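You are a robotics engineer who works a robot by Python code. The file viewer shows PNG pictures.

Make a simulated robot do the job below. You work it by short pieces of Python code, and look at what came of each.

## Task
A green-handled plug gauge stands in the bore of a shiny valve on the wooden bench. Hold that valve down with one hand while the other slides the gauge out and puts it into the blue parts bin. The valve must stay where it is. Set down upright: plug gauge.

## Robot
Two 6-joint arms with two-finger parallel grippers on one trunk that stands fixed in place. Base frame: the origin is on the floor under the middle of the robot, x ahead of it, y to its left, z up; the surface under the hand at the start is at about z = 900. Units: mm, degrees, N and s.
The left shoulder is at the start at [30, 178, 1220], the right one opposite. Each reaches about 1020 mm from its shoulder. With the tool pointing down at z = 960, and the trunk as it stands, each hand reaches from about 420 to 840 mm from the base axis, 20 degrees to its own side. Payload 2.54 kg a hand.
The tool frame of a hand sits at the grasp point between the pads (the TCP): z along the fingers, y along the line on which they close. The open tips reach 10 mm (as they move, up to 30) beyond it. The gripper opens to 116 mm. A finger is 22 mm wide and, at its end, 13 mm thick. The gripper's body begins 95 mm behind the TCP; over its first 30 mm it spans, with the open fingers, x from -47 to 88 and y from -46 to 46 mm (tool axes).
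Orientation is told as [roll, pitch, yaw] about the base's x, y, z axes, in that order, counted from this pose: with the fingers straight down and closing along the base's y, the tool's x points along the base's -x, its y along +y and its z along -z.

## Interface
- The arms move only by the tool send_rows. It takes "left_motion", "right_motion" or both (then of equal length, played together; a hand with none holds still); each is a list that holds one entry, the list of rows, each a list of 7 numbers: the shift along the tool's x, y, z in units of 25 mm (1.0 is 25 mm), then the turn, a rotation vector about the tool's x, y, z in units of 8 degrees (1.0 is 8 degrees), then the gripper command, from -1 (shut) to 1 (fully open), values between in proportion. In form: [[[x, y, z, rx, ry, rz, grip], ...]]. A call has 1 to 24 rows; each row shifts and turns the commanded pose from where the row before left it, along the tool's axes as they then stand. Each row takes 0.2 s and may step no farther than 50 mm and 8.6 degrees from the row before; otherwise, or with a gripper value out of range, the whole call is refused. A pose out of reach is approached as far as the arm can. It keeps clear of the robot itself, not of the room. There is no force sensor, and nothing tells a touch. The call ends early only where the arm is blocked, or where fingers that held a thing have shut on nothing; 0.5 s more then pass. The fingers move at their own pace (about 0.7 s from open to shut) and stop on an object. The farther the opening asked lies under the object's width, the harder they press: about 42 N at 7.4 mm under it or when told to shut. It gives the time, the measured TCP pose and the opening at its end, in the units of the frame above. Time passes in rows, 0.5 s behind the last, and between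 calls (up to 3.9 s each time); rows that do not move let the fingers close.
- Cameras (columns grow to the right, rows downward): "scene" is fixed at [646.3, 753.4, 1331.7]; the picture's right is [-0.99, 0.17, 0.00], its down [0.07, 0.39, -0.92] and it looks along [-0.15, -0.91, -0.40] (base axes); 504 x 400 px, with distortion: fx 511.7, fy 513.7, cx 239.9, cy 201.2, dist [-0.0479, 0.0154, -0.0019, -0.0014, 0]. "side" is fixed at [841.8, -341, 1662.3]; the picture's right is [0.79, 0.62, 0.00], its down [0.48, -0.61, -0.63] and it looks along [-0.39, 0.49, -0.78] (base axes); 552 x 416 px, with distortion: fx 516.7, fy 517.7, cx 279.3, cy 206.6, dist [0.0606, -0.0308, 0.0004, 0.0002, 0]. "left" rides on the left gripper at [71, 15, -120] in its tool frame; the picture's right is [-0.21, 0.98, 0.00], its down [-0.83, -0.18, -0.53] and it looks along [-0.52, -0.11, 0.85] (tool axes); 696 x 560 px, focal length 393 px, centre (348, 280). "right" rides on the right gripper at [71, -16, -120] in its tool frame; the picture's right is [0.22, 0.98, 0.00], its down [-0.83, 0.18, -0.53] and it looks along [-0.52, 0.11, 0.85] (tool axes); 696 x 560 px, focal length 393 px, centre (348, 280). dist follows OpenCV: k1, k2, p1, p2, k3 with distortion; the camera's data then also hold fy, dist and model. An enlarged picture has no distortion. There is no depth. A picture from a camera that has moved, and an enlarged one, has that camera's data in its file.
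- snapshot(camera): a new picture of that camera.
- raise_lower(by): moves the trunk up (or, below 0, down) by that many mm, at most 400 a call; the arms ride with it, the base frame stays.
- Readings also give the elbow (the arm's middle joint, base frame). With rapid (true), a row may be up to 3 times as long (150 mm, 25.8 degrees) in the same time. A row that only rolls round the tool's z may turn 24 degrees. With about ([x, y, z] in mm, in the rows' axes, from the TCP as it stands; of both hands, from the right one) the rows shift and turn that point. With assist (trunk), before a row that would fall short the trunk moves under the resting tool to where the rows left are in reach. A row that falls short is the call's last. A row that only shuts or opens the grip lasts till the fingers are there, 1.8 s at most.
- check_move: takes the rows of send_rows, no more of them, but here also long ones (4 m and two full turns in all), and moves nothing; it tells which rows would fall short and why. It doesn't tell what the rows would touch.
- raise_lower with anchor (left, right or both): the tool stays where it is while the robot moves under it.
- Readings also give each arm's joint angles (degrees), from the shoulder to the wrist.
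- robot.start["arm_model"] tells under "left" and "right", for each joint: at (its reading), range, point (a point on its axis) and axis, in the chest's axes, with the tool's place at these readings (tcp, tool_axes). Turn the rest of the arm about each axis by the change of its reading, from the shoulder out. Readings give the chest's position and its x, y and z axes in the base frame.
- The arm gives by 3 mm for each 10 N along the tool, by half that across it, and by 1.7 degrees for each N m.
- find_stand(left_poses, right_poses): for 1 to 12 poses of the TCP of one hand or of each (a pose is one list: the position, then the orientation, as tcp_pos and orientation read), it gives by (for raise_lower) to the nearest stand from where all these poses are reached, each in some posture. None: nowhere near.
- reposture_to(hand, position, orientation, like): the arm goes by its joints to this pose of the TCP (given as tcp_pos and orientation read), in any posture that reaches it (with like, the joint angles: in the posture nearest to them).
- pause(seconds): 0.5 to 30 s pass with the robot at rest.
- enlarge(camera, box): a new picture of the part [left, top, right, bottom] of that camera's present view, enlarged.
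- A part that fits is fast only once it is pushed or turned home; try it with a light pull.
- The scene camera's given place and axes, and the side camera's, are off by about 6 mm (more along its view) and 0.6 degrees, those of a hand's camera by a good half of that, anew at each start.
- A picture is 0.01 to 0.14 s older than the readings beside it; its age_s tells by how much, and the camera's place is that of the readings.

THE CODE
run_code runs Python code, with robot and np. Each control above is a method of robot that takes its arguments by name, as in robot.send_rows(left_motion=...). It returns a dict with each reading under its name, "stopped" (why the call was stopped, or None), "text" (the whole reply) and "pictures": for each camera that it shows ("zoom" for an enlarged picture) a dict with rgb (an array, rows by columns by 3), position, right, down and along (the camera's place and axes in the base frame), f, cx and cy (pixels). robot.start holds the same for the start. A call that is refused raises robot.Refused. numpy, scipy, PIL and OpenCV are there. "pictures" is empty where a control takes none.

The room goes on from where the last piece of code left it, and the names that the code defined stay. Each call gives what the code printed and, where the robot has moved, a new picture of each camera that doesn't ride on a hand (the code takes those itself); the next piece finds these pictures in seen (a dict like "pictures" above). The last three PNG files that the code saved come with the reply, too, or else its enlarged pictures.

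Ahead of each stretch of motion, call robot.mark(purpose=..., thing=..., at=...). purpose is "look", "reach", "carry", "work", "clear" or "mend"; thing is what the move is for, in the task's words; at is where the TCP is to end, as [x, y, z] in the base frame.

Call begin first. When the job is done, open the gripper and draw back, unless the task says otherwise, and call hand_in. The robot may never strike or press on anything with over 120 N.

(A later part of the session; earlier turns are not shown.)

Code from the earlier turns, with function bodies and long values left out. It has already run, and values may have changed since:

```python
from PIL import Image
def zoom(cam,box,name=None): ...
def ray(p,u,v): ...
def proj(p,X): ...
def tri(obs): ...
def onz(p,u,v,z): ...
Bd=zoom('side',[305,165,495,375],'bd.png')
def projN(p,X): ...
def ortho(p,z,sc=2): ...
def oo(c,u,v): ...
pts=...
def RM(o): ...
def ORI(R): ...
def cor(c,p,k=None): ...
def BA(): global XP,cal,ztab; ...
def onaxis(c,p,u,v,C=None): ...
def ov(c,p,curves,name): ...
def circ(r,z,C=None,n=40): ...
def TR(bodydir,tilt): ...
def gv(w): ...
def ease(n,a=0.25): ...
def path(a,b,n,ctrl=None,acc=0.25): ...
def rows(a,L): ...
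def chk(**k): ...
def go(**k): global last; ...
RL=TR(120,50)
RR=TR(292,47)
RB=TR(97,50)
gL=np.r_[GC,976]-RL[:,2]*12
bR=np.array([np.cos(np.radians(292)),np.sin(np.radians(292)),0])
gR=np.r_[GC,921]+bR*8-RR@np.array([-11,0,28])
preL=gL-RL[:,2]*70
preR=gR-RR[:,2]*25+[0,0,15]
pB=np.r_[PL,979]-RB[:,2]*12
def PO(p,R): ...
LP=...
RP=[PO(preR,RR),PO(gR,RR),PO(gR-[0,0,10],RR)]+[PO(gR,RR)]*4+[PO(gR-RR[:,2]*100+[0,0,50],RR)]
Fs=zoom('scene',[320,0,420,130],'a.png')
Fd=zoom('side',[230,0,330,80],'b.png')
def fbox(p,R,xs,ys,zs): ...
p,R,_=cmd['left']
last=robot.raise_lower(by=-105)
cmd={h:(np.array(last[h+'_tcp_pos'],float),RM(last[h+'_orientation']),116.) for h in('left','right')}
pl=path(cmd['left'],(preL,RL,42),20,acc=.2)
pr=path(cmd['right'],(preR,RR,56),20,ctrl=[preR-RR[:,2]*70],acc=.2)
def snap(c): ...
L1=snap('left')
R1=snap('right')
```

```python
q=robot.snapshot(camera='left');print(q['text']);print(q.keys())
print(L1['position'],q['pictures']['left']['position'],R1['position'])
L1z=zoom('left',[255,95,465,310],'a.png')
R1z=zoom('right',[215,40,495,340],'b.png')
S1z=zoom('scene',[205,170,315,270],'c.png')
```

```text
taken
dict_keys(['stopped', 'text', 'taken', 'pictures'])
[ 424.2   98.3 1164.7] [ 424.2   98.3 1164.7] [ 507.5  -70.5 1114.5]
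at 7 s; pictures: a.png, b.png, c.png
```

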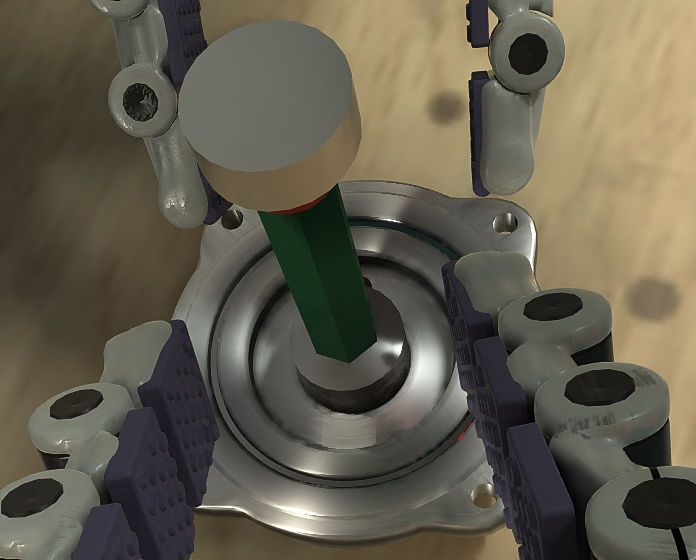

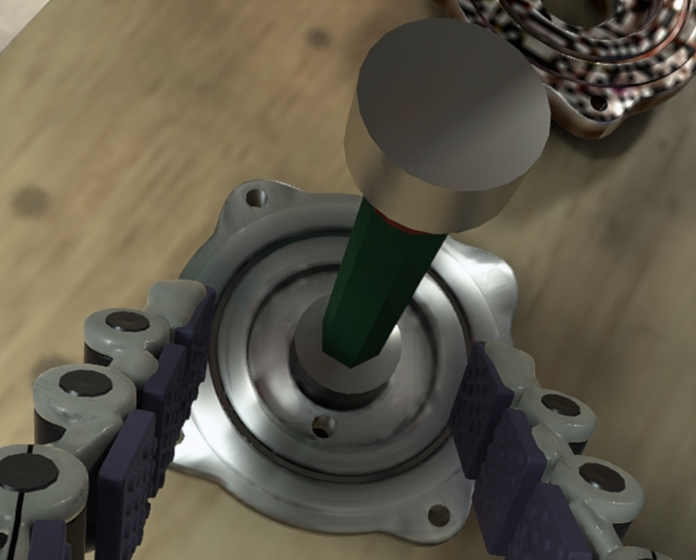

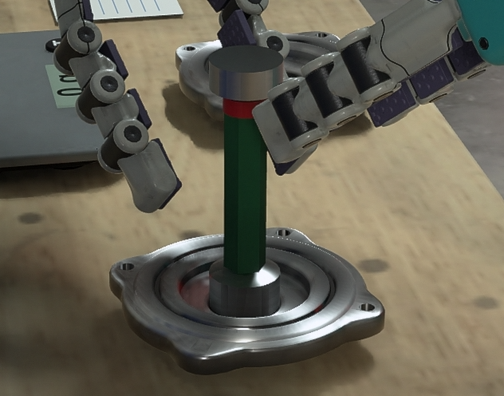

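```python
pts['A']+=[('left',L1z,484,496),('right',R1z,255,198)]
pts['B']+=[('left',L1z,505,223)]
pts['C']+=[('left',L1z,231,218),('right',R1z,438,516)]
pts['D']+=[('right',R1z,323,426)]
pts['top']+=[('left',L1z,266,96),('right',R1z,453,104)]
pts['k2']+=[('left',L1z,653,299)]
pts['k3']+=[('left',L1z,446,107)]
pts['k1']+=[('right',R1,*proj(cor('right',R1),XP['k1']))][:0]
pts['k4']+=[('right',R1z,31,202)]
pts['k5']+=[('right',R1z,318,37)]
BA()
for h in cmd: cmd[h]=(np.array(last[h+'_tcp_pos'],float),RM(last[h+'_orientation']),cmd[h][2])
def intool(h,X): return (cmd[h][1].T@(np.array(X)-cmd[h][0])).round(1)
def ontool(h,c,p,u,v,axis,val):
    o,d=ray(cor(c,p),u,v);o=cmd[h][1].T@(o-cmd[h][0]);d=cmd[h][1].T@d
    return (o+d*(val-o[axis])/d[axis]).round(1)
X=tri([(cor('right',R1z),474,342),(cor('scene',S1z),181,185),(cor('left',L1z),213,224)]);print(X,intool('right',X[0]))
X=tri([(cor('right',R1z),215,289),(cor('left',L1z),474,193)]);print(X,intool('right',X[0]))
print(ontool('right','right',R1z,474,342,0,11),ontool('right','right',R1z,215,289,0,11),ontool('right','right',R1z,452,428,0,-11),ontool('right','right',R1z,503,390,0,11))
print('scene low corner',ontool('right','scene',S1z,160,208,1,29),ontool('right','scene',S1z,181,185,1,29))
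print(ontool('left','left',L1z,186,321,0,11),ontool('left','left',L1z,443,264,0,11),ontool('left','left',L1z,158,380,0,11),ontool('left','left',L1z,472,314,0,11))
GC=(XP['top'][:2]+(XP['A']+XP['C'])[:2]/2)/2;print(GC)
```

```text
cost 17017.871456292167 187 ztab 885.6283124837781 0.591137659770013
left [-21.68   2.87 107.87   1.05   0.54  -0.64]
right [ 33.3  -23.56 124.75  -3.28   2.09   2.68]
side [ 19.29  14.67 226.49  -1.63  -0.55  -1.04]
scene [-22.85  16.26 207.85  -2.72   0.42   0.18]
A [487.1  44.6 905. ] [0.5 0.3 0.6]
B [498.6 -12.2 902.2] [0.5 0.4 0.7]
C [551.4   8.9 904.4] [0.4 0.3 0.7]
D [524.7  18.2 891.4] [0.5 0.5 0.9]
top [518.8  22.5 980.1] [0.4 0.3 0.7]
bn [619.8 192.  991.1] [1.1 1.1 1.4]
bf [727.2 207.5 993.4] [1.1 1.2 1.4]
fn [641.5  19.6 988.3] [1.  1.2 1.4]
ff [752.3  30.5 987.4] [1.  1.  1.2]
A2 [ 436.1 -132.5  895.5] [0.7 0.6 0.8]
B2 [ 440.2 -189.4  892.3] [0.7 0.6 0.9]
C2 [ 497.4 -184.3  892.5] [0.7 0.6 0.8]
(array([535.5,  28.4, 944.8]), [3.3, 4.6, 3.9]) [ 1.8 49.  54.1]
(array([505.5,  18.3, 950.7]), [8.3, 8.3]) [ 7.5 17.4 51.6]
[11.  43.8 42.1] [11.  25.9 43.8] [-11.   53.3  65.9] [11.  44.3 35.8]
scene low corner [-63.1  29.   41.9] [-43.3  29.   41.5]
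[ 11.  -23.1 -12.1] [ 11.  -17.3 -11.7] [ 11.  -23.3 -15. ] [ 11.  -17.1 -14.7]
[518.99760994  24.63011651]
at 7 s; pictures: none, as the robot has not moved
```

```python
pts['k4'].pop();pts['k5'].pop()
print(onz(R1z,31,202,900),onz(R1z,318,37,900))
BA()
print({k:XP[k].round(1) for k in XP if k[0]=='k'})
X=tri([(cor('right',R1z),474,342),(cor('scene',S1z),181,185),(cor('left',L1z),213,224)]);print(X,intool('right',X[0]))
X=tri([(cor('right',R1z),215,289),(cor('left',L1z),474,193)]);print(X,intool('right',X[0]))
print(ontool('right','right',R1z,474,342,0,11),ontool('right','right',R1z,215,289,0,11),ontool('right','right',R1z,452,428,0,-11),ontool('right','right',R1z,503,390,0,11))
print('scene low corner',ontool('right','scene',S1z,160,208,1,29),ontool('right','scene',S1z,181,185,1,29))
print(ontool('left','left',L1z,186,321,0,11),ontool('left','left',L1z,443,264,0,11),ontool('left','left',L1z,158,380,0,11),ontool('left','left',L1z,472,314,0,11))
GC=(XP['top'][:2]+(XP['A']+XP['C'])[:2]/2)/2;print(GC)
```

```text
[387.9   7.7 900. ] [426.5 117.1 900. ]
cost 35.291459172841314 183 ztab 900.0517510448399 0.5990666158037774
left [ 0.47  3.43 -1.94  0.16 -0.39  0.06]
right [-0.01  1.27  1.05 -0.29 -0.22  0.41]
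side [-1.84  1.24  1.47 -0.04  0.24  0.01]
scene [-0.03  4.6   5.22 -0.2  -0.4   0.37]
A [450.5  36.3 920.4] [0.5 0.3 0.6]
B [470.1 -36.5 920.6] [0.5 0.4 0.7]
C [542.9 -17.  920.5] [0.4 0.4 0.6]
D [502.9 -10.5 913.8] [0.5 0.5 1. ]
top [ 496.2    9.3 1023.5] [0.5 0.3 0.7]
bn [ 630.2  227.1 1024.4] [1.1 1.2 1.4]
bf [ 775.   244.5 1023.6] [1.2 1.2 1.4]
fn [ 657.3   -1.  1024.6] [1.  1.2 1.3]
ff [ 803.    15.2 1024. ] [1.1 1.  1.2]
A2 [ 391.4 -195.7  920.4] [0.7 0.7 0.8]
B2 [ 397.7 -271.   920. ] [0.8 0.9 0.9]
C2 [ 473.  -264.4  920.2] [0.7 0.8 0.8]
{'k1': array([389.1,   5.7, 900. ]), 'k2': array([428.3, -36.8, 900.1]), 'k3': array([503.6, -81. , 900.1]), 'k4': array([428.8, 114.2, 900. ]), 'k5': array([488.7, 118.5, 900. ]), 'k6': array([ 576. , -112.8,  900. ]), 'k7': array([ 634.6, -116.3,  900.1]), 'k8': array([641.2,  15.3, 900.1])}
(array([523. ,   8. , 968.5]), [0.7, 0.5, 0.7]) [ 9.5 29.6 27.6]
(array([469.5, -14.2, 969.3]), [0.2, 0.2]) [  9.8 -28.3  27. ]
[11.  27.6 23.1] [ 11.  -27.8  23.7] [-11.   29.6  24. ] [11.  30.   2.5]
scene low corner [-16.2  29.   26.2] [ 8.3 29.  26.8]
[ 11.  -20.5  28.8] [11.  21.9 30. ] [ 11.  -22.3   8. ] [11.  23.9  8.6]
[496.48060571   9.48945448]
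at 7 s; pictures: none, as the robot has not moved
```

```python
gL=np.r_[GC,976]-RL[:,2]*16
gR=np.r_[GC,921.5]+bR*8-RR@np.array([-10,0,27])
from scipy.spatial import cKDTree
def fing(p,R,w,tip): return np.array(fbox(p,R,np.linspace(-11,11,6),[sg*(w/2+d) for sg in(-1,1) for d in(0,4,8,13)],np.linspace(tip-70,tip,30))+fbox(p,R,[-14,14],[sg*(w/2+d) for sg in(-1,1) for d in(4,10,17)],np.linspace(tip-75,tip-19,25)))
FR=fing(gR,RR,57,27);FL=fing(gL,RL,42,30)
dmin=cKDTree(FR).query(FL)[0].min();print('finger gap',dmin,gL,gR)
assert dmin>6
pr=path(cmd['right'],(gR+[0,0,2],RR,56),7,ctrl=[gR+[0,0,15]],acc=.35)
pr+=[(gR+[0,0,d],RR,56) for d in(-0.5,-2.5,-4)]
pl=path(cmd['left'],(gL,RL,42),10,acc=.35)
robot.mark(purpose='reach',thing='valve (hold it down) and plug gauge',at=[float(v) for v in gR])
go(left=pl,right=pr)
L2z=zoom('left',[200,60,520,380],'a.png')
R2z=zoom('right',[200,40,520,380],'b.png')
S2z=zoom('scene',[205,170,315,270],'c.png')
```

```text
finger gap 2.9860664431305994 [490.35225016  20.10407765 986.28460175] [504.31983544  -9.91331996 947.22749274]
Traceback (most recent call last):
  File "code15", line 7, in <module>
    assert dmin>6
           ^^^^^^
AssertionError
at 7 s; pictures: none, as the robot has not moved
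```

```python
gL=np.r_[GC,979]-RL[:,2]*17
gR=np.r_[GC,921.5]+bR*10-RR@np.array([-10,0,27])
FR=fing(gR,RR,57,27);FL=fing(gL,RL,36,30)
dmin=cKDTree(FR).query(FL)[0].min();print('finger gap',dmin,gL,gR)
H=np.array(circ(15,1010.7)+circ(10,1010.7));dh=cKDTree(H).query(fing(gL,RL,15,30))[0].min();print('head gap',dh)
assert dmin>6 and dh>2
pr=path(cmd['right'],(gR+[0,0,2],RR,56),7,ctrl=[gR+[0,0,15]],acc=.35)
pr+=[(gR+[0,0,d],RR,56) for d in(-0.5,-2.5,-4)]
pl=path(cmd['left'],(gL,RL,36),10,acc=.35)
robot.mark(purpose='reach',thing='valve (hold it down) and plug gauge',at=[float(v) for v in gR])
go(left=pl,right=pr)
L2z=zoom('left',[200,60,520,380],'a.png')
R2z=zoom('right',[200,40,520,380],'b.png')
S2z=zoom('scene',[205,170,315,270],'c.png')
```

```text
finger gap 8.020341932264067 [489.96922794  20.7674916  989.92738936] [505.06904862 -11.76768767 947.22749274]
head gap 3.46873000873225
time: 9.9
left_tcp_pos: [488.7, 19.2, 991.0]
left_orientation: [0.4, 50.3, 120.4]
left_grip_width: 35.2
left_joint angles: [0.7, 21.1, 0.0, 155.4, 46.5, 67.8, 109.9]
left_elbow: [155.2, 180.8, 1444.1]
right_tcp_pos: [504.8, -10.3, 948.2]
right_orientation: [-0.3, 47.9, -68.2]
right_grip_width: 57.3
right_joint angles: [0.1, 43.1, 0.0, 142.2, 45.5, 106.2, 74.8]
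right_elbow: [268.8, -180.0, 1372.9]
left joints allow a turn about the tool's z of: [280.0, -60.0]
right joints allow a turn about the tool's z of: [90.0, -240.0]
trunk travel left (down, up): [-163.0, 377.0]
chest position: [0.9, 0.4, 1113.6]
chest axes: [[1.0, 0.0, -0.0014], [0.0, 1.0, -0.0001], [0.0014, 0.0001, 1.0]]
left cmd [490.   20.8 989.9] err [-1.3 -1.6  1.1] [-0.39  0.07  0.09]
right cmd [505.1 -11.8 943.2] err [-0.3  1.5  5. ] [0.76 0.52 0.02]
at 10 s; pictures: scene, side, a.png, b.png, c.png
```

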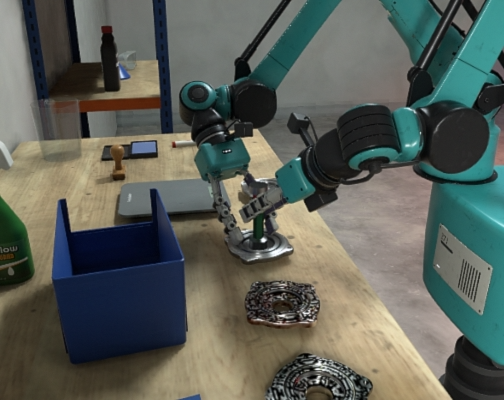

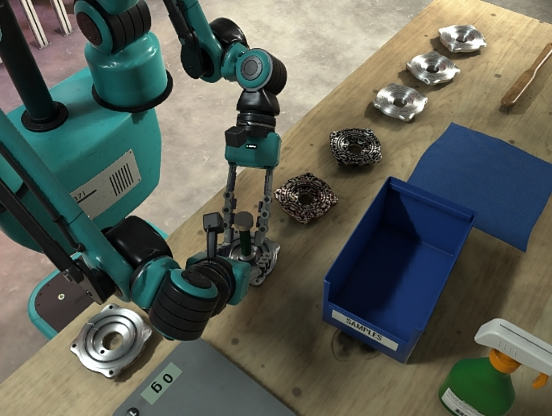

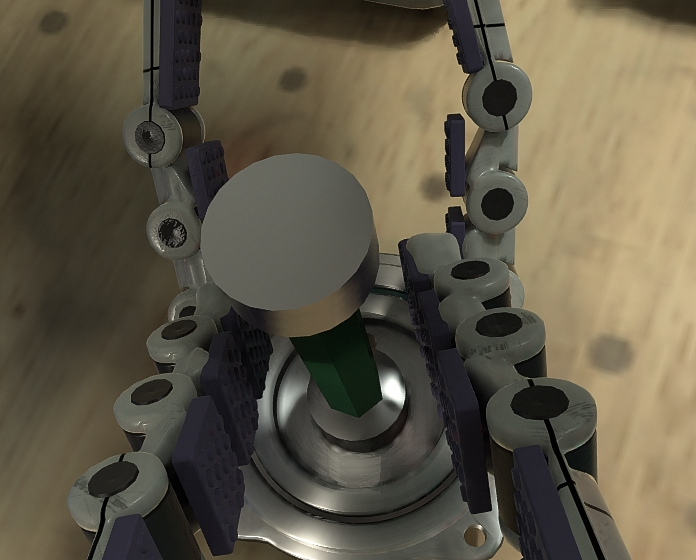

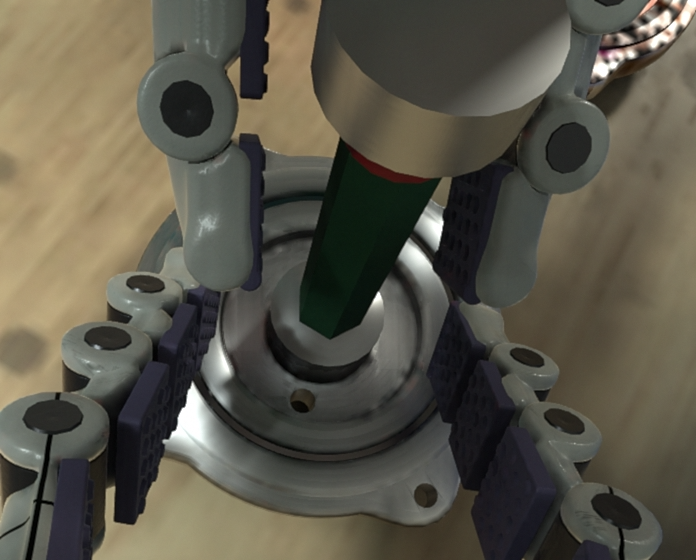

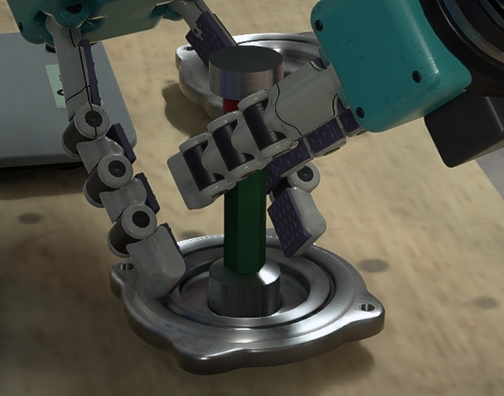

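```python
def meas(h): return np.array(last[h+'_tcp_pos'],float),RM(last[h+'_orientation'])
X=tri([(cor('left',L2z),287,231),(cor('scene',S2z),247,59)]);print(X)
print('A',onz(cor('left',L2z),476,535,920.4),'C',onz(cor('right',R2z),426,495,920.5),onz(cor('scene',S2z),367,307,920.4))
p,R=meas('left');print(R.T@(np.r_[GC,979]-p))
for uv in((263,288),(433,272)):
    o,d=ray(cor('right',R2z),*uv);o=R.T@(o-p);d=R.T@d;print(o+d*(29-o[2])/d[2], o+d*(10-o[0])/d[0])
X=tri([(cor('left',L2z),400,242),(cor('right',R2z),262,287)]);print(X,R.T@(X[0]-p))
p,R=meas('right');print([ (x.round(1),proj(cor('scene',S2z),x).round()) for x in fbox(p,R,[-10],[-30,30],[27])])
```

```text
(array([ 495.7,    8.6, 1022.6]), [0.5, 0.5])
A [449.3  35.6 920.4] C [542.2 -17.1 920.5] [450.5  36.5 920.4]
[-1.36782063 -1.91662026 17.12565774]
[15.93685285 17.40037617 29.        ] [10.         17.12982914 30.68870227]
[ -2.54350348 -15.82205233  29.        ] [ 10.         -11.85054641  25.98401495]
(array([487.9, -15.9, 979.5]), [0.9, 0.9]) [10.23151834 18.23962338 30.45541284]
[(array([471.9,  -9.2, 922.8]), array([292., 256.])), (array([527.5,  13.3, 922.6]), array([174., 292.]))]
at 10 s; pictures: none, as the robot has not moved
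```

```python
g2=gL-RL[:,1]*1.4
robot.mark(purpose='reach',thing='plug gauge',at=[float(v) for v in g2])
go(left=[(g2,RL,26),(g2,RL,0)])
w=last['left_grip_width'];assert 10<w<20,w
grasp=meas('left')
S3a=zoom('scene',[205,150,315,270],'a.png');R3a=zoom('right',[200,40,520,380])
robot.mark(purpose='work',thing='plug gauge (slide it out of the valve)',at=[float(v) for v in g2+[0,0,45]])
go(left=[(g2+[0,0,d],RL,0) for d in(1,3,5.5,8.5,12,15.5,19,23,28,34,40,45)])
S3=zoom('scene',[205,150,315,270],'b.png');R3=zoom('right',[200,0,560,380],'c.png')
```

```text
time: 10.6
left_tcp_pos: [491.5, 20.2, 989.3]
left_orientation: [0.3, 50.4, 120.0]
left_grip_width: 17.5
left_joint angles: [1.0, 21.5, 0.0, 155.1, 46.7, 68.4, 109.3]
left_elbow: [162.2, 180.2, 1447.6]
right_tcp_pos: [504.9, -10.2, 948.2]
right_orientation: [-0.3, 47.9, -68.2]
right_grip_width: 57.3
right_joint angles: [0.1, 43.2, 0.0, 142.1, 45.6, 106.2, 74.8]
right_elbow: [272.3, -179.0, 1372.1]
left joints allow a turn about the tool's z of: [280.0, -60.0]
trunk travel left (down, up): [-163.0, 377.0]
chest position: [0.9, 0.5, 1113.5]
chest axes: [[1.0, 0.0, -0.0014], [0.0, 1.0, -0.0001], [0.0014, 0.0001, 1.0]]
left cmd [491.2  21.5 989.9] err [ 0.3 -1.3 -0.6] [-0.44 -0.03 -0.23]
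right cmd [505.1 -11.8 943.2] err [-0.2  1.6  5. ] [0.76 0.52 0.02]
time: 13.5
left_tcp_pos: [491.5, 21.8, 1035.0]
left_orientation: [0.3, 50.1, 119.9]
left_grip_width: 17.5
left_joint angles: [1.0, 12.8, 0.0, 144.7, 46.6, 68.5, 109.3]
left_elbow: [106.2, 179.3, 1459.5]
right_tcp_pos: [504.7, -10.5, 948.3]
right_orientation: [-0.3, 47.8, -68.3]
right_grip_width: 56.4
right_joint angles: [0.1, 43.1, 0.0, 142.1, 45.5, 106.2, 74.8]
right_elbow: [272.1, -177.4, 1371.7]
left joints allow a turn about the tool's z of: [280.0, -60.0]
trunk travel left (down, up): [-163.0, 377.0]
chest position: [1.0, 0.6, 1113.5]
chest axes: [[1.0, 0.0, -0.0015], [0.0, 1.0, -0.0003], [0.0015, 0.0003, 1.0]]
left cmd [ 491.2   21.5 1034.9] err [0.3 0.3 0.1] [-0.18  0.12 -0.33]
right cmd [505.1 -11.8 943.2] err [-0.4  1.3  5.1] [ 0.67  0.49 -0.08]
at 13 s; pictures: scene, side, a.png, b.png, c.png
```

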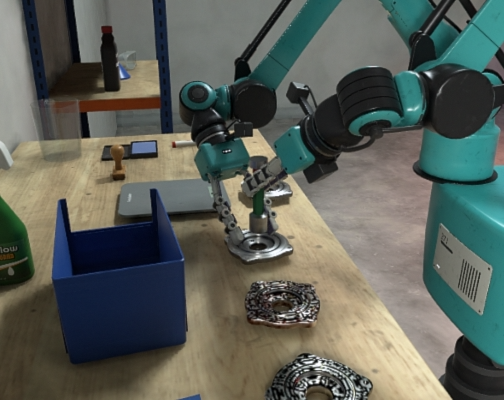

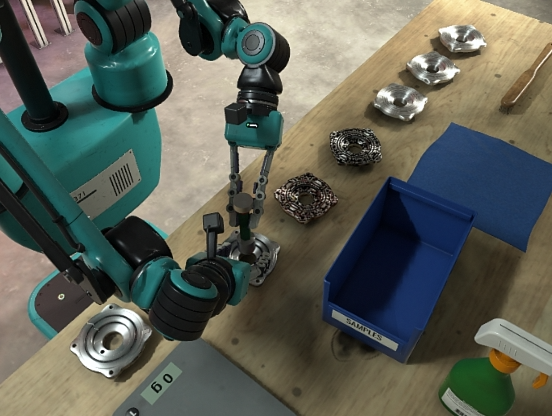

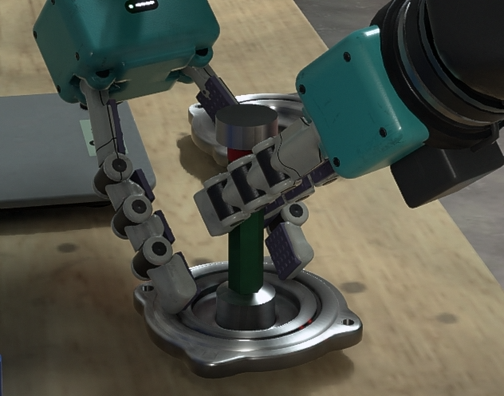

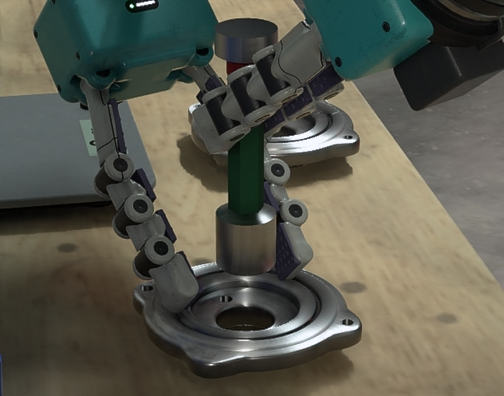

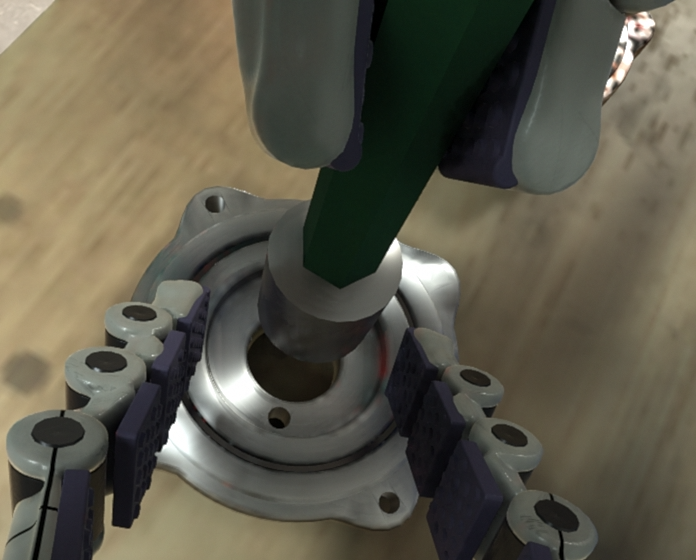

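```python
S4=zoom('scene',[225,150,295,240],'a.png');D4=zoom('side',[210,185,290,265],'b.png');L4=zoom('left',[260,120,440,330],'c.png')
```

```text
at 13 s; pictures: a.png, b.png, c.png
```

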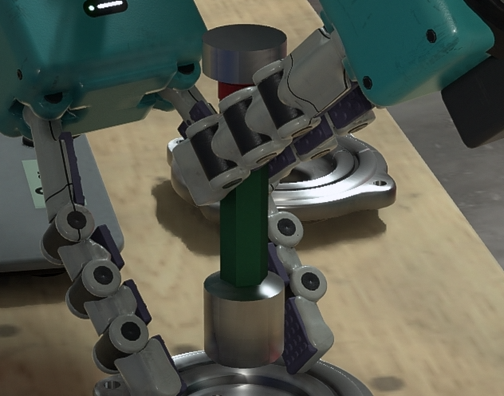

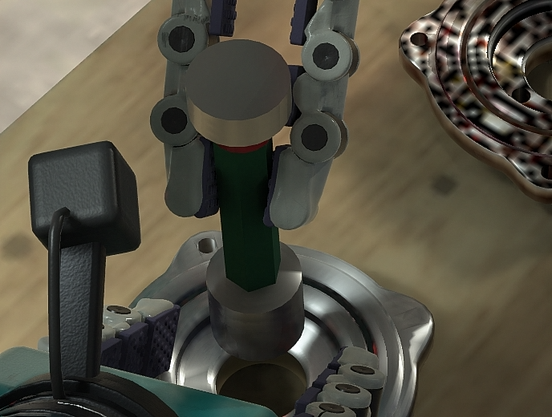

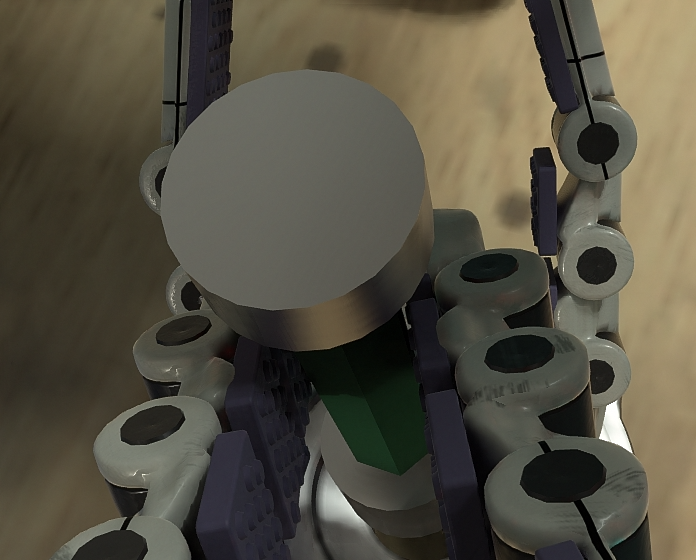

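```python
T=tri([(cor('scene',S4),245,39),(cor('side',D4),237,80),(cor('left',L4),294,190)]);print('top',T)
M=tri([(cor('scene',S4),244,284),(cor('side',D4),255,274),(cor('right',R3),334,258)]);print('plug top',M)
B=tri([(cor('scene',S4),244,349),(cor('side',D4),258,319)]);print('foot',B)
im=[ov(c,p,[circ(15,B[0][2],B[0]),circ(15,M[0][2],M[0])],None) for c,p in(('scene',S4),('side',D4),('right',R3))]
Image.fromarray(np.hstack([im[0][:396],im[1][:396],im[2][:396,150:550]])).save('a.png')
Bd2=zoom('side',[305,165,495,375])
Image.fromarray((255*(Bd2['rgb']/255.)**0.5).astype('uint8')).save('b.png')
Hs=zoom('scene',[260,100,420,230])
p,R=meas('left')
ov('scene',Hs,[fbox(p,R,[-47],[-46,46],[-95,-125,-155]),fbox(p,R,[-60,-70],[-20,20],[-125,-155])],'c.png')
print('floor corner',[onz(cor('side',Bd),382,180,z) for z in(900,903,906)],[onz(cor('side',Bd),314,151,z) for z in(900,903,906)])
print('nozzle',[onz(cor('side',Bd),428,340,z) for z in(1100,1130,1160)])
```

```text
top (array([ 496.7,   10.5, 1066.7]), [0.8, 0.2, 0.9])
plug top (array([497. ,  10.4, 971.7]), [0.2, 0.7, 0.7])
foot (array([496.9,  11.3, 945.6]), [0.2, 0.2])
floor corner [array([770.7, 242.5, 900. ]), array([771. , 240.2, 903. ]), array([771.3, 237.9, 906. ])] [array([708.7, 233.2, 900. ]), array([709.2, 230.9, 903. ]), array([709.7, 228.7, 906. ])]
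nozzle [array([ 860.1,    3.7, 1100. ]), array([ 859.1,  -14.9, 1130. ]), array([ 858. ,  -33.4, 1160. ])]
at 13 s; pictures: a.png, b.png, c.png
```

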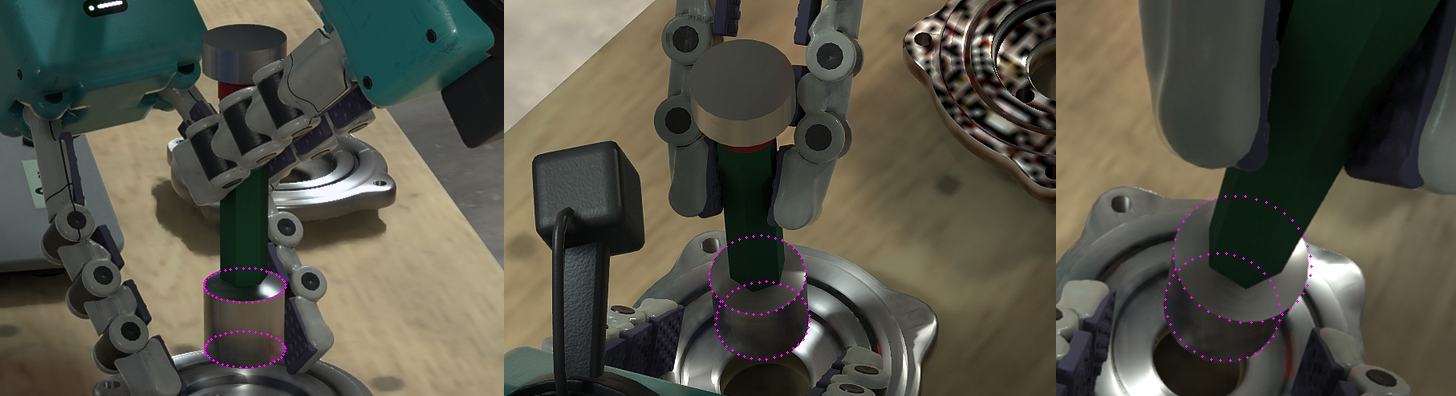

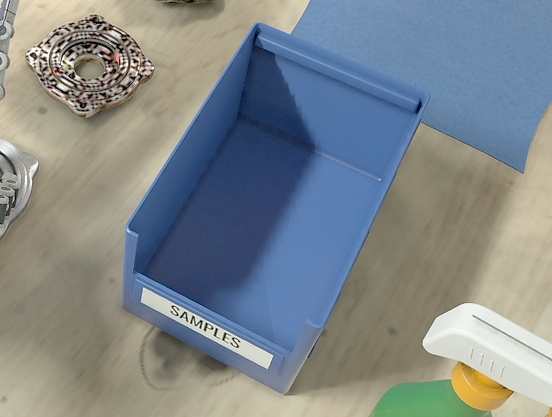

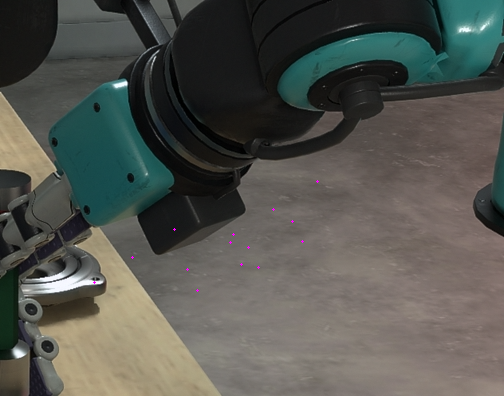

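```python
p,R=meas('left');foot=R.T@(B[0]-p);top=R.T@(T[0]-p)
fc=(XP['fn']+XP['ff'])/2;bc=(XP['bn']+XP['bf'])/2;ax=(bc-fc)/np.linalg.norm(bc-fc);lat=np.array([ax[1],-ax[0],0])
PL=fc[:2]+ax[:2]*68
pB=np.r_[PL,903]-RB@foot;print(PL,pB)
a=cmd['left']
pl=path(a,(pB+[0,0,8],RB,0),24,ctrl=[a[0]+[0,5,130],[600,60,1200],[pB[0]+8,pB[1],1230],pB+[0,0,90],pB+[0,0,40]],acc=.22)
mn=1e9
for q in pl:
    f=q[0]+q[1]@foot;u=(f-fc)@lat
    d=np.hypot(max(0,abs(u+73)-15),max(0,f[2]-1024.5));mn=min(mn,d);print(f.round(),round(u),round(d))
assert mn>20
chk(left=pl)
robot.mark(purpose='carry',thing='plug gauge',at=[float(v) for v in pB])
go(left=pl)
D5=zoom('side',[330,215,450,335],'a.png');L5=snap('left');Image.fromarray(L5['rgb']).save('b.png');S5=zoom('scene',[30,130,220,300],'c.png')
```

```text
[722.00697485  74.6502425 ] [720.7921561   86.22821351 992.42172444]
[497.  11. 949.] -231 143
[497.  12. 961.] -230 142
[500.  13. 978.] -228 140
[ 506.   16. 1000.] -221 133
[ 519.   20. 1024.] -208 120
[ 538.   26. 1047.] -189 103
[ 560.   33. 1064.] -165 87
[ 585.   40. 1075.] -140 73
[ 609.   46. 1081.] -115 63
[ 633.   52. 1082.] -91 57
[ 655.   58. 1077.] -69 53
[ 673.   62. 1068.] -50 44
[ 689.   66. 1054.] -34 38
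[ 701.   69. 1037.] -21 39
[ 710.   71. 1018.] -12 46
[716.  73. 998.] -6 52
[720.  74. 978.] -2 56
[722.  74. 959.] 0 58
[722.  75. 942.] 0 58
[722.  75. 929.] 0 58
[722.  75. 920.] 0 58
[722.  75. 915.] 0 58
[722.  75. 912.] 0 58
[722.  75. 911.] 0 58
every row is in reach
time: 19.1
left_tcp_pos: [721.4, 85.5, 999.5]
left_orientation: [0.1, 50.3, 97.0]
left_grip_width: 17.5
left_joint angles: [8.1, 54.5, 0.0, 119.6, 50.3, 90.9, 89.2]
left_elbow: [314.7, 219.5, 1321.5]
right_tcp_pos: [504.7, -10.4, 948.3]
right_orientation: [-0.3, 47.8, -68.3]
right_grip_width: 56.4
right_joint angles: [0.1, 42.8, 0.0, 142.2, 45.5, 106.1, 74.8]
right_elbow: [268.6, -178.4, 1375.3]
left joints allow a turn about the tool's z of: [260.0, -80.0]
trunk travel left (down, up): [-163.0, 377.0]
chest position: [3.1, 0.1, 1113.3]
chest axes: [[1.0, 0.0, -0.0025], [0.0, 1.0, -0.0005], [0.0025, 0.0005, 1.0]]
left cmd [ 720.8   86.2 1000.4] err [ 0.6 -0.7 -0.9] [-0.31  0.03 -0.08]
right cmd [505.1 -11.8 943.2] err [-0.4  1.4  5.1] [ 0.67  0.49 -0.08]
at 19 s; pictures: scene, side, a.png, b.png, c.png
```

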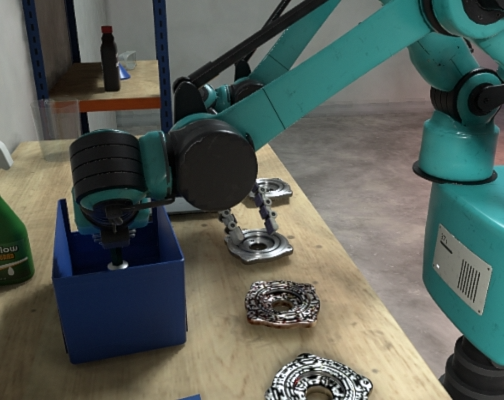

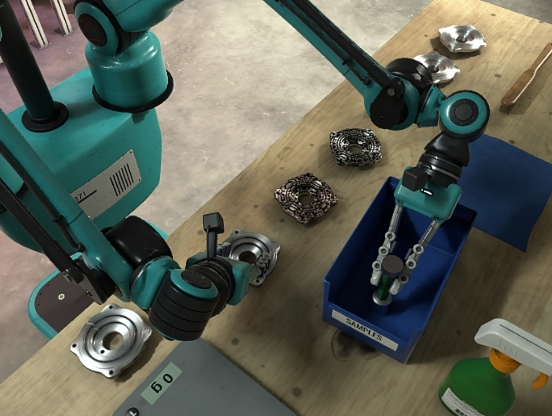

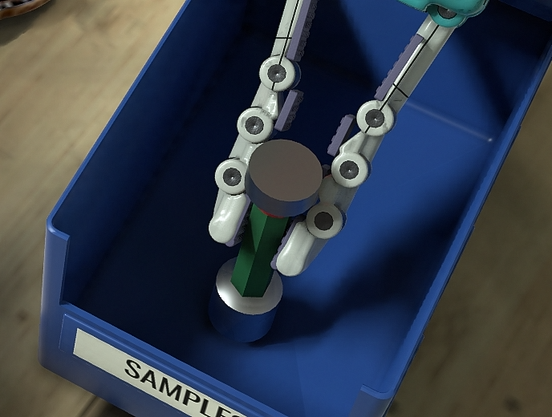

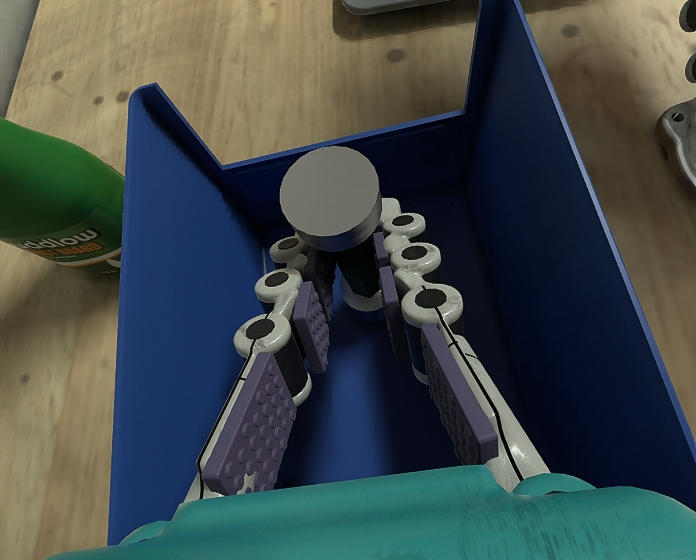

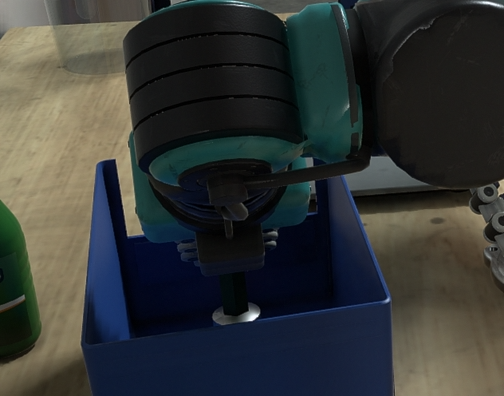

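```python
L5z=zoom('left',[260,120,440,330]);D5z=zoom('side',[355,245,425,320])
print('change in hand',np.abs(L5z['rgb'][70:310,160:430].astype(int)-L4['rgb'][70:310,160:430]).mean())
go(left=[(pB+[0,0,d],RB,0) for d in(5.5,3,1.2,-0.2)])
L6z=zoom('left',[260,120,440,330]);D6z=zoom('side',[355,245,425,320])
gam=lambda im:(255*(im/255.)**0.6).astype('uint8')
Image.fromarray(gam(np.hstack([L5z['rgb'],L6z['rgb']]))).save('a.png');Image.fromarray(gam(np.hstack([D5z['rgb'],D6z['rgb']]))).save('b.png')
```

```text
change in hand 28.545324074074074
time: 20.2
left_tcp_pos: [722.0, 83.7, 993.4]
left_orientation: [0.2, 50.6, 96.9]
left_grip_width: 17.5
left_joint angles: [8.0, 55.4, 0.0, 120.0, 50.5, 90.9, 89.2]
left_elbow: [315.8, 219.1, 1312.8]
right_tcp_pos: [504.6, -10.4, 948.3]
right_orientation: [-0.3, 47.6, -68.2]
right_grip_width: 56.4
right_joint angles: [0.1, 42.9, 0.0, 142.2, 45.4, 106.1, 74.8]
right_elbow: [269.9, -180.9, 1376.3]
left joints allow a turn about the tool's z of: [260.0, -80.0]
trunk travel left (down, up): [-163.0, 377.0]
chest position: [2.7, -0.0, 1113.4]
chest axes: [[1.0, 0.0, -0.0022], [0.0, 1.0, -0.0005], [0.0022, 0.0005, 1.0]]
left cmd [720.8  86.2 992.2] err [ 1.2 -2.5  1.2] [-0.61  0.05 -0.25]
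right cmd [505.1 -11.8 943.2] err [-0.5  1.4  5.1] [0.48 0.41 0.02]
at 20 s; pictures: scene, side, a.png, b.png
```

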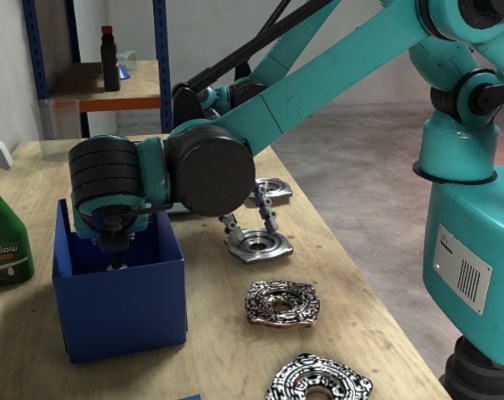

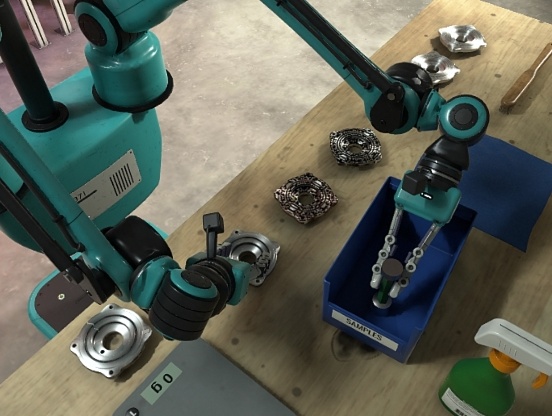

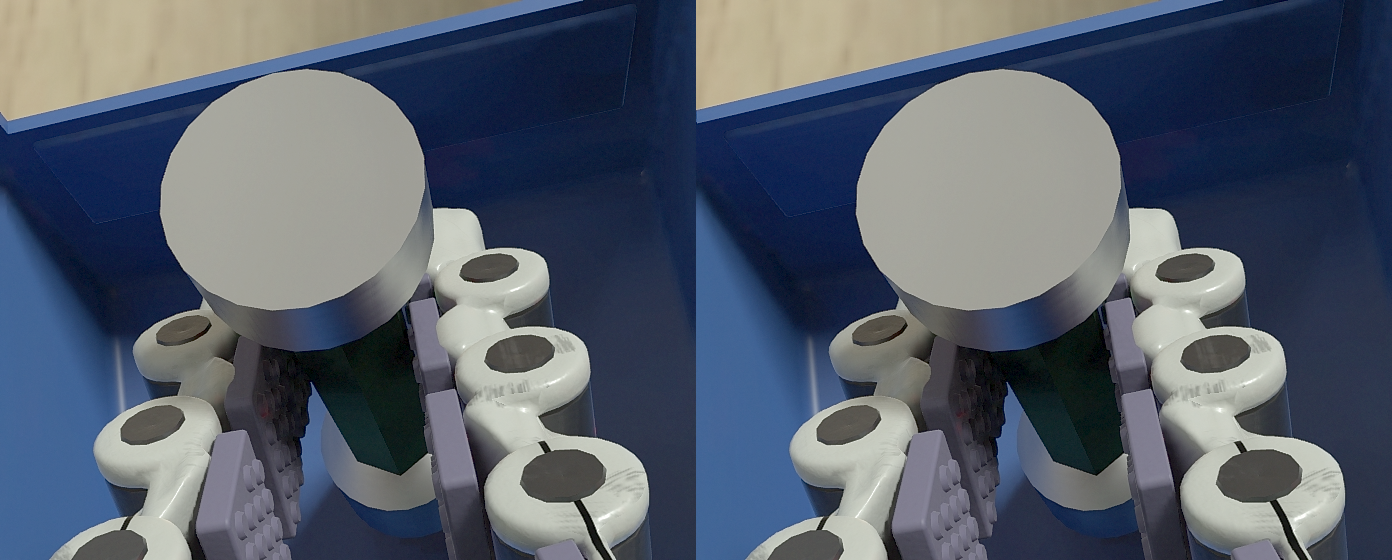

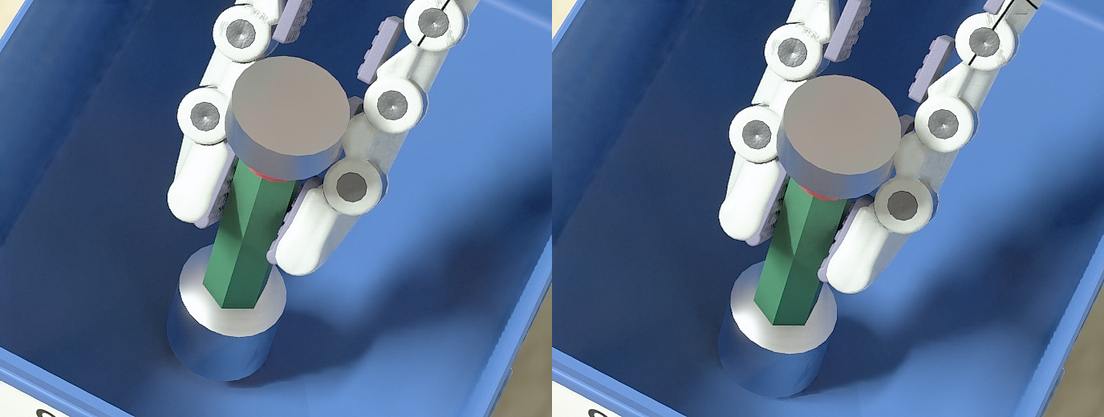

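```python
c0=cmd['left'][0]
robot.mark(purpose='clear',thing='plug gauge',at=[float(v) for v in c0])
go(left=[(c0,RB,22),(c0,RB,50)])
L7z=zoom('left',[220,100,480,350],'a.png');D7z=zoom('side',[355,245,425,320],'b.png')
```

```text
time: 21.5
left_tcp_pos: [721.8, 84.5, 991.7]
left_orientation: [-0.1, 50.3, 96.8]
left_grip_width: 49.5
left_joint angles: [7.9, 55.4, 0.0, 120.3, 50.2, 90.7, 89.2]
left_elbow: [315.8, 219.1, 1312.8]
right_tcp_pos: [504.7, -10.4, 948.3]
right_orientation: [-0.3, 47.8, -68.3]
right_grip_width: 56.4
right_joint angles: [0.1, 42.9, 0.0, 142.2, 45.5, 106.1, 74.8]
right_elbow: [269.9, -180.9, 1376.3]
left joints allow a turn about the tool's z of: [260.0, -80.0]
trunk travel left (down, up): [-163.0, 377.0]
chest position: [2.9, 0.1, 1113.3]
chest axes: [[1.0, 0.0, -0.0023], [0.0, 1.0, -0.0005], [0.0023, 0.0005, 1.0]]
left cmd [720.8  86.2 992.2] err [ 1.  -1.7 -0.5] [-0.29 -0.1  -0.12]
right cmd [505.1 -11.8 943.2] err [-0.4  1.4  5.1] [ 0.67  0.49 -0.08]
at 22 s; pictures: scene, side, a.png, b.png
```

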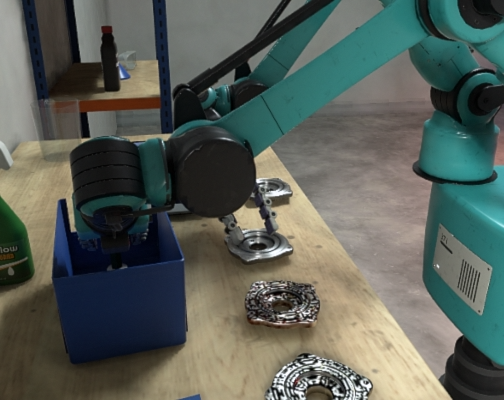

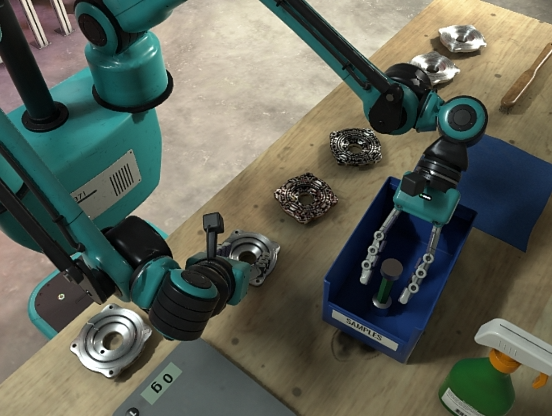

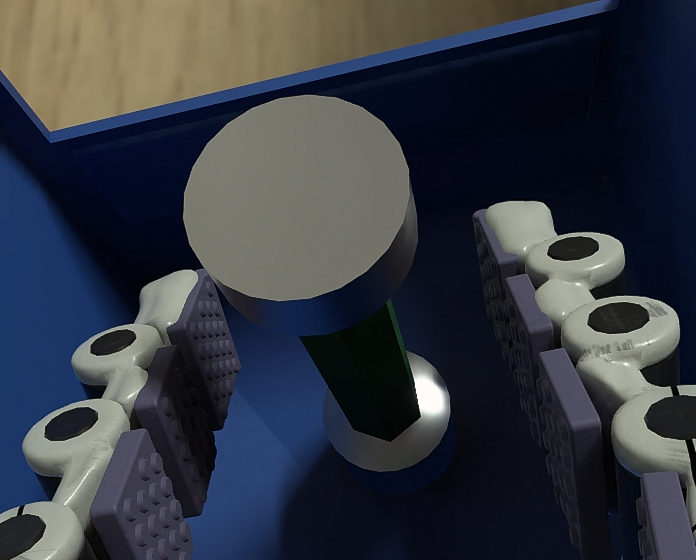

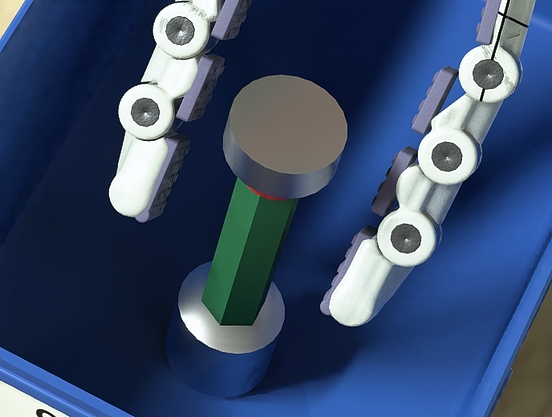

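```python
a=cmd['left'];eL=a[0]-RB[:,2]*110+[0,0,80]
pl=path(a,(eL,RB,50),12,ctrl=[a[0]-RB[:,2]*80],acc=.3)
pl=[(p,R,50 if p[2]<1085 else 116) for p,R,w in pl]
b=cmd['right'];eR=b[0]+np.array([5,-110,150])
pr=path(b,(eR,RR,56),12,ctrl=[b[0]+[0,0,25],b[0]+[0,-20,90]],acc=.3)
pr=[(p,R,56 if p[2]<1020 else 116) for p,R,w in pr]
t=robot.check_move(left_motion=[rows(a,pl)],right_motion=[rows(b,pr)])['text'];print(t);assert 'every row' in t
robot.mark(purpose='clear',thing='plug gauge and valve',at=[float(v) for v in eL])
go(left=pl,right=pr)
E1=zoom('side',[200,200,300,300],'a.png');E2=zoom('side',[305,165,495,375],'b.png');E3=zoom('scene',[35,175,315,375],'c.png')
```

```text
every row is in reach
time: 24.8
left_tcp_pos: [712.1, 167.7, 1142.7]
left_orientation: [0.2, 50.1, 96.9]
left_grip_width: 115.5
left_joint angles: [15.0, 46.3, 0.0, 99.7, 49.7, 96.2, 84.6]
left_elbow: [276.1, 242.9, 1358.3]
right_tcp_pos: [509.8, -120.5, 1091.6]
right_orientation: [0.6, 47.0, -67.7]
right_grip_width: 116.1
right_joint angles: [11.4, 28.7, 0.0, 120.1, 42.0, 113.2, 65.5]
right_elbow: [196.6, -212.4, 1428.0]
left joints allow a turn about the tool's z of: [250.0, -80.0]
right joints allow a turn about the tool's z of: [100.0, -230.0]
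trunk travel left (down, up): [-163.0, 377.0]
chest position: [4.7, -0.4, 1113.7]
chest axes: [[1.0, 0.0, -0.0036], [0.0, 1.0, -0.0002], [0.0036, 0.0002, 1.0]]
left cmd [ 710.5  169.9 1142.9] err [ 1.6 -2.2 -0.2] [-0.11  0.12 -0.25]
right cmd [ 510.1 -121.8 1093.2] err [-0.3  1.3 -1.6] [ 0.15 -0.38 -0.14]
at 25 s; pictures: scene, side, a.png, b.png, c.png
```

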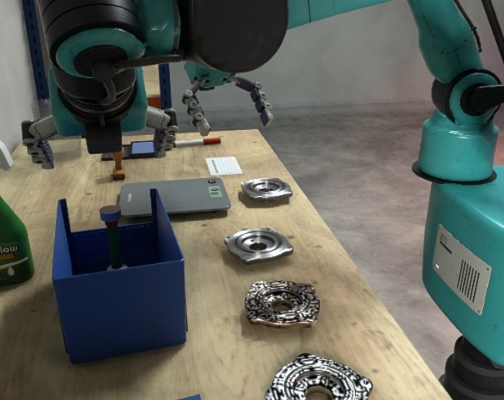

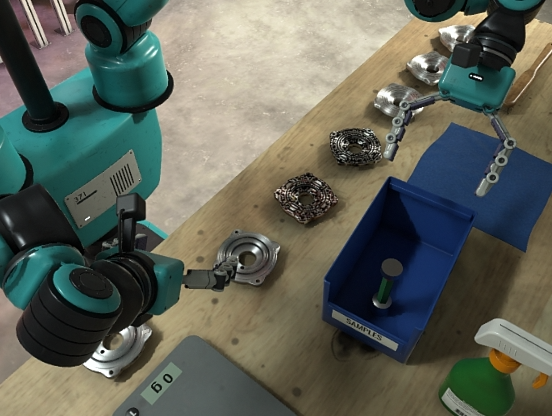

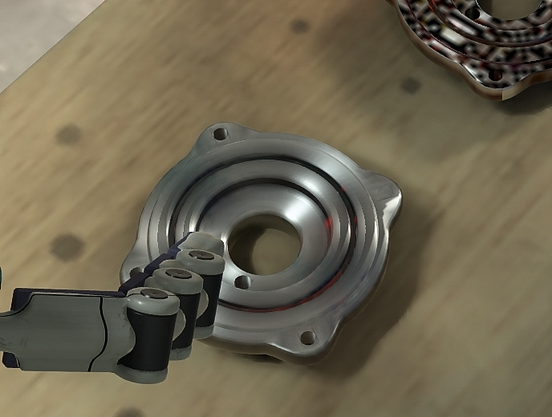

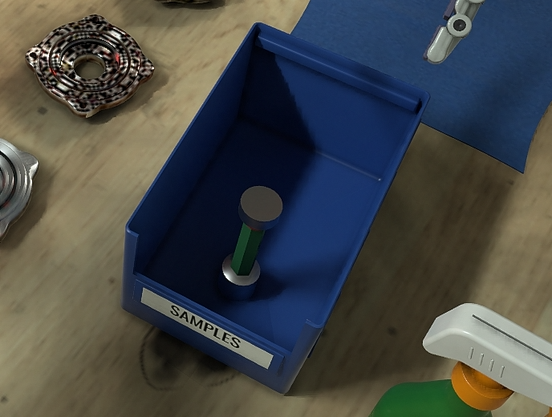

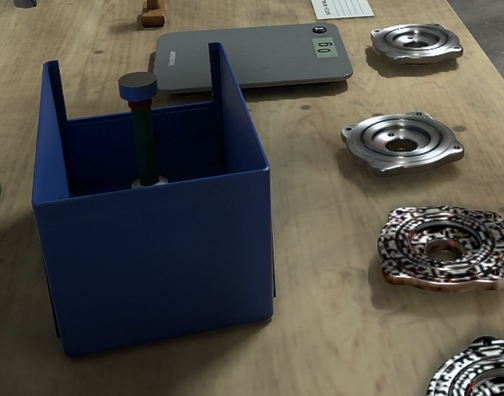

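Request:
hand_in()

```text
Handed in.
```

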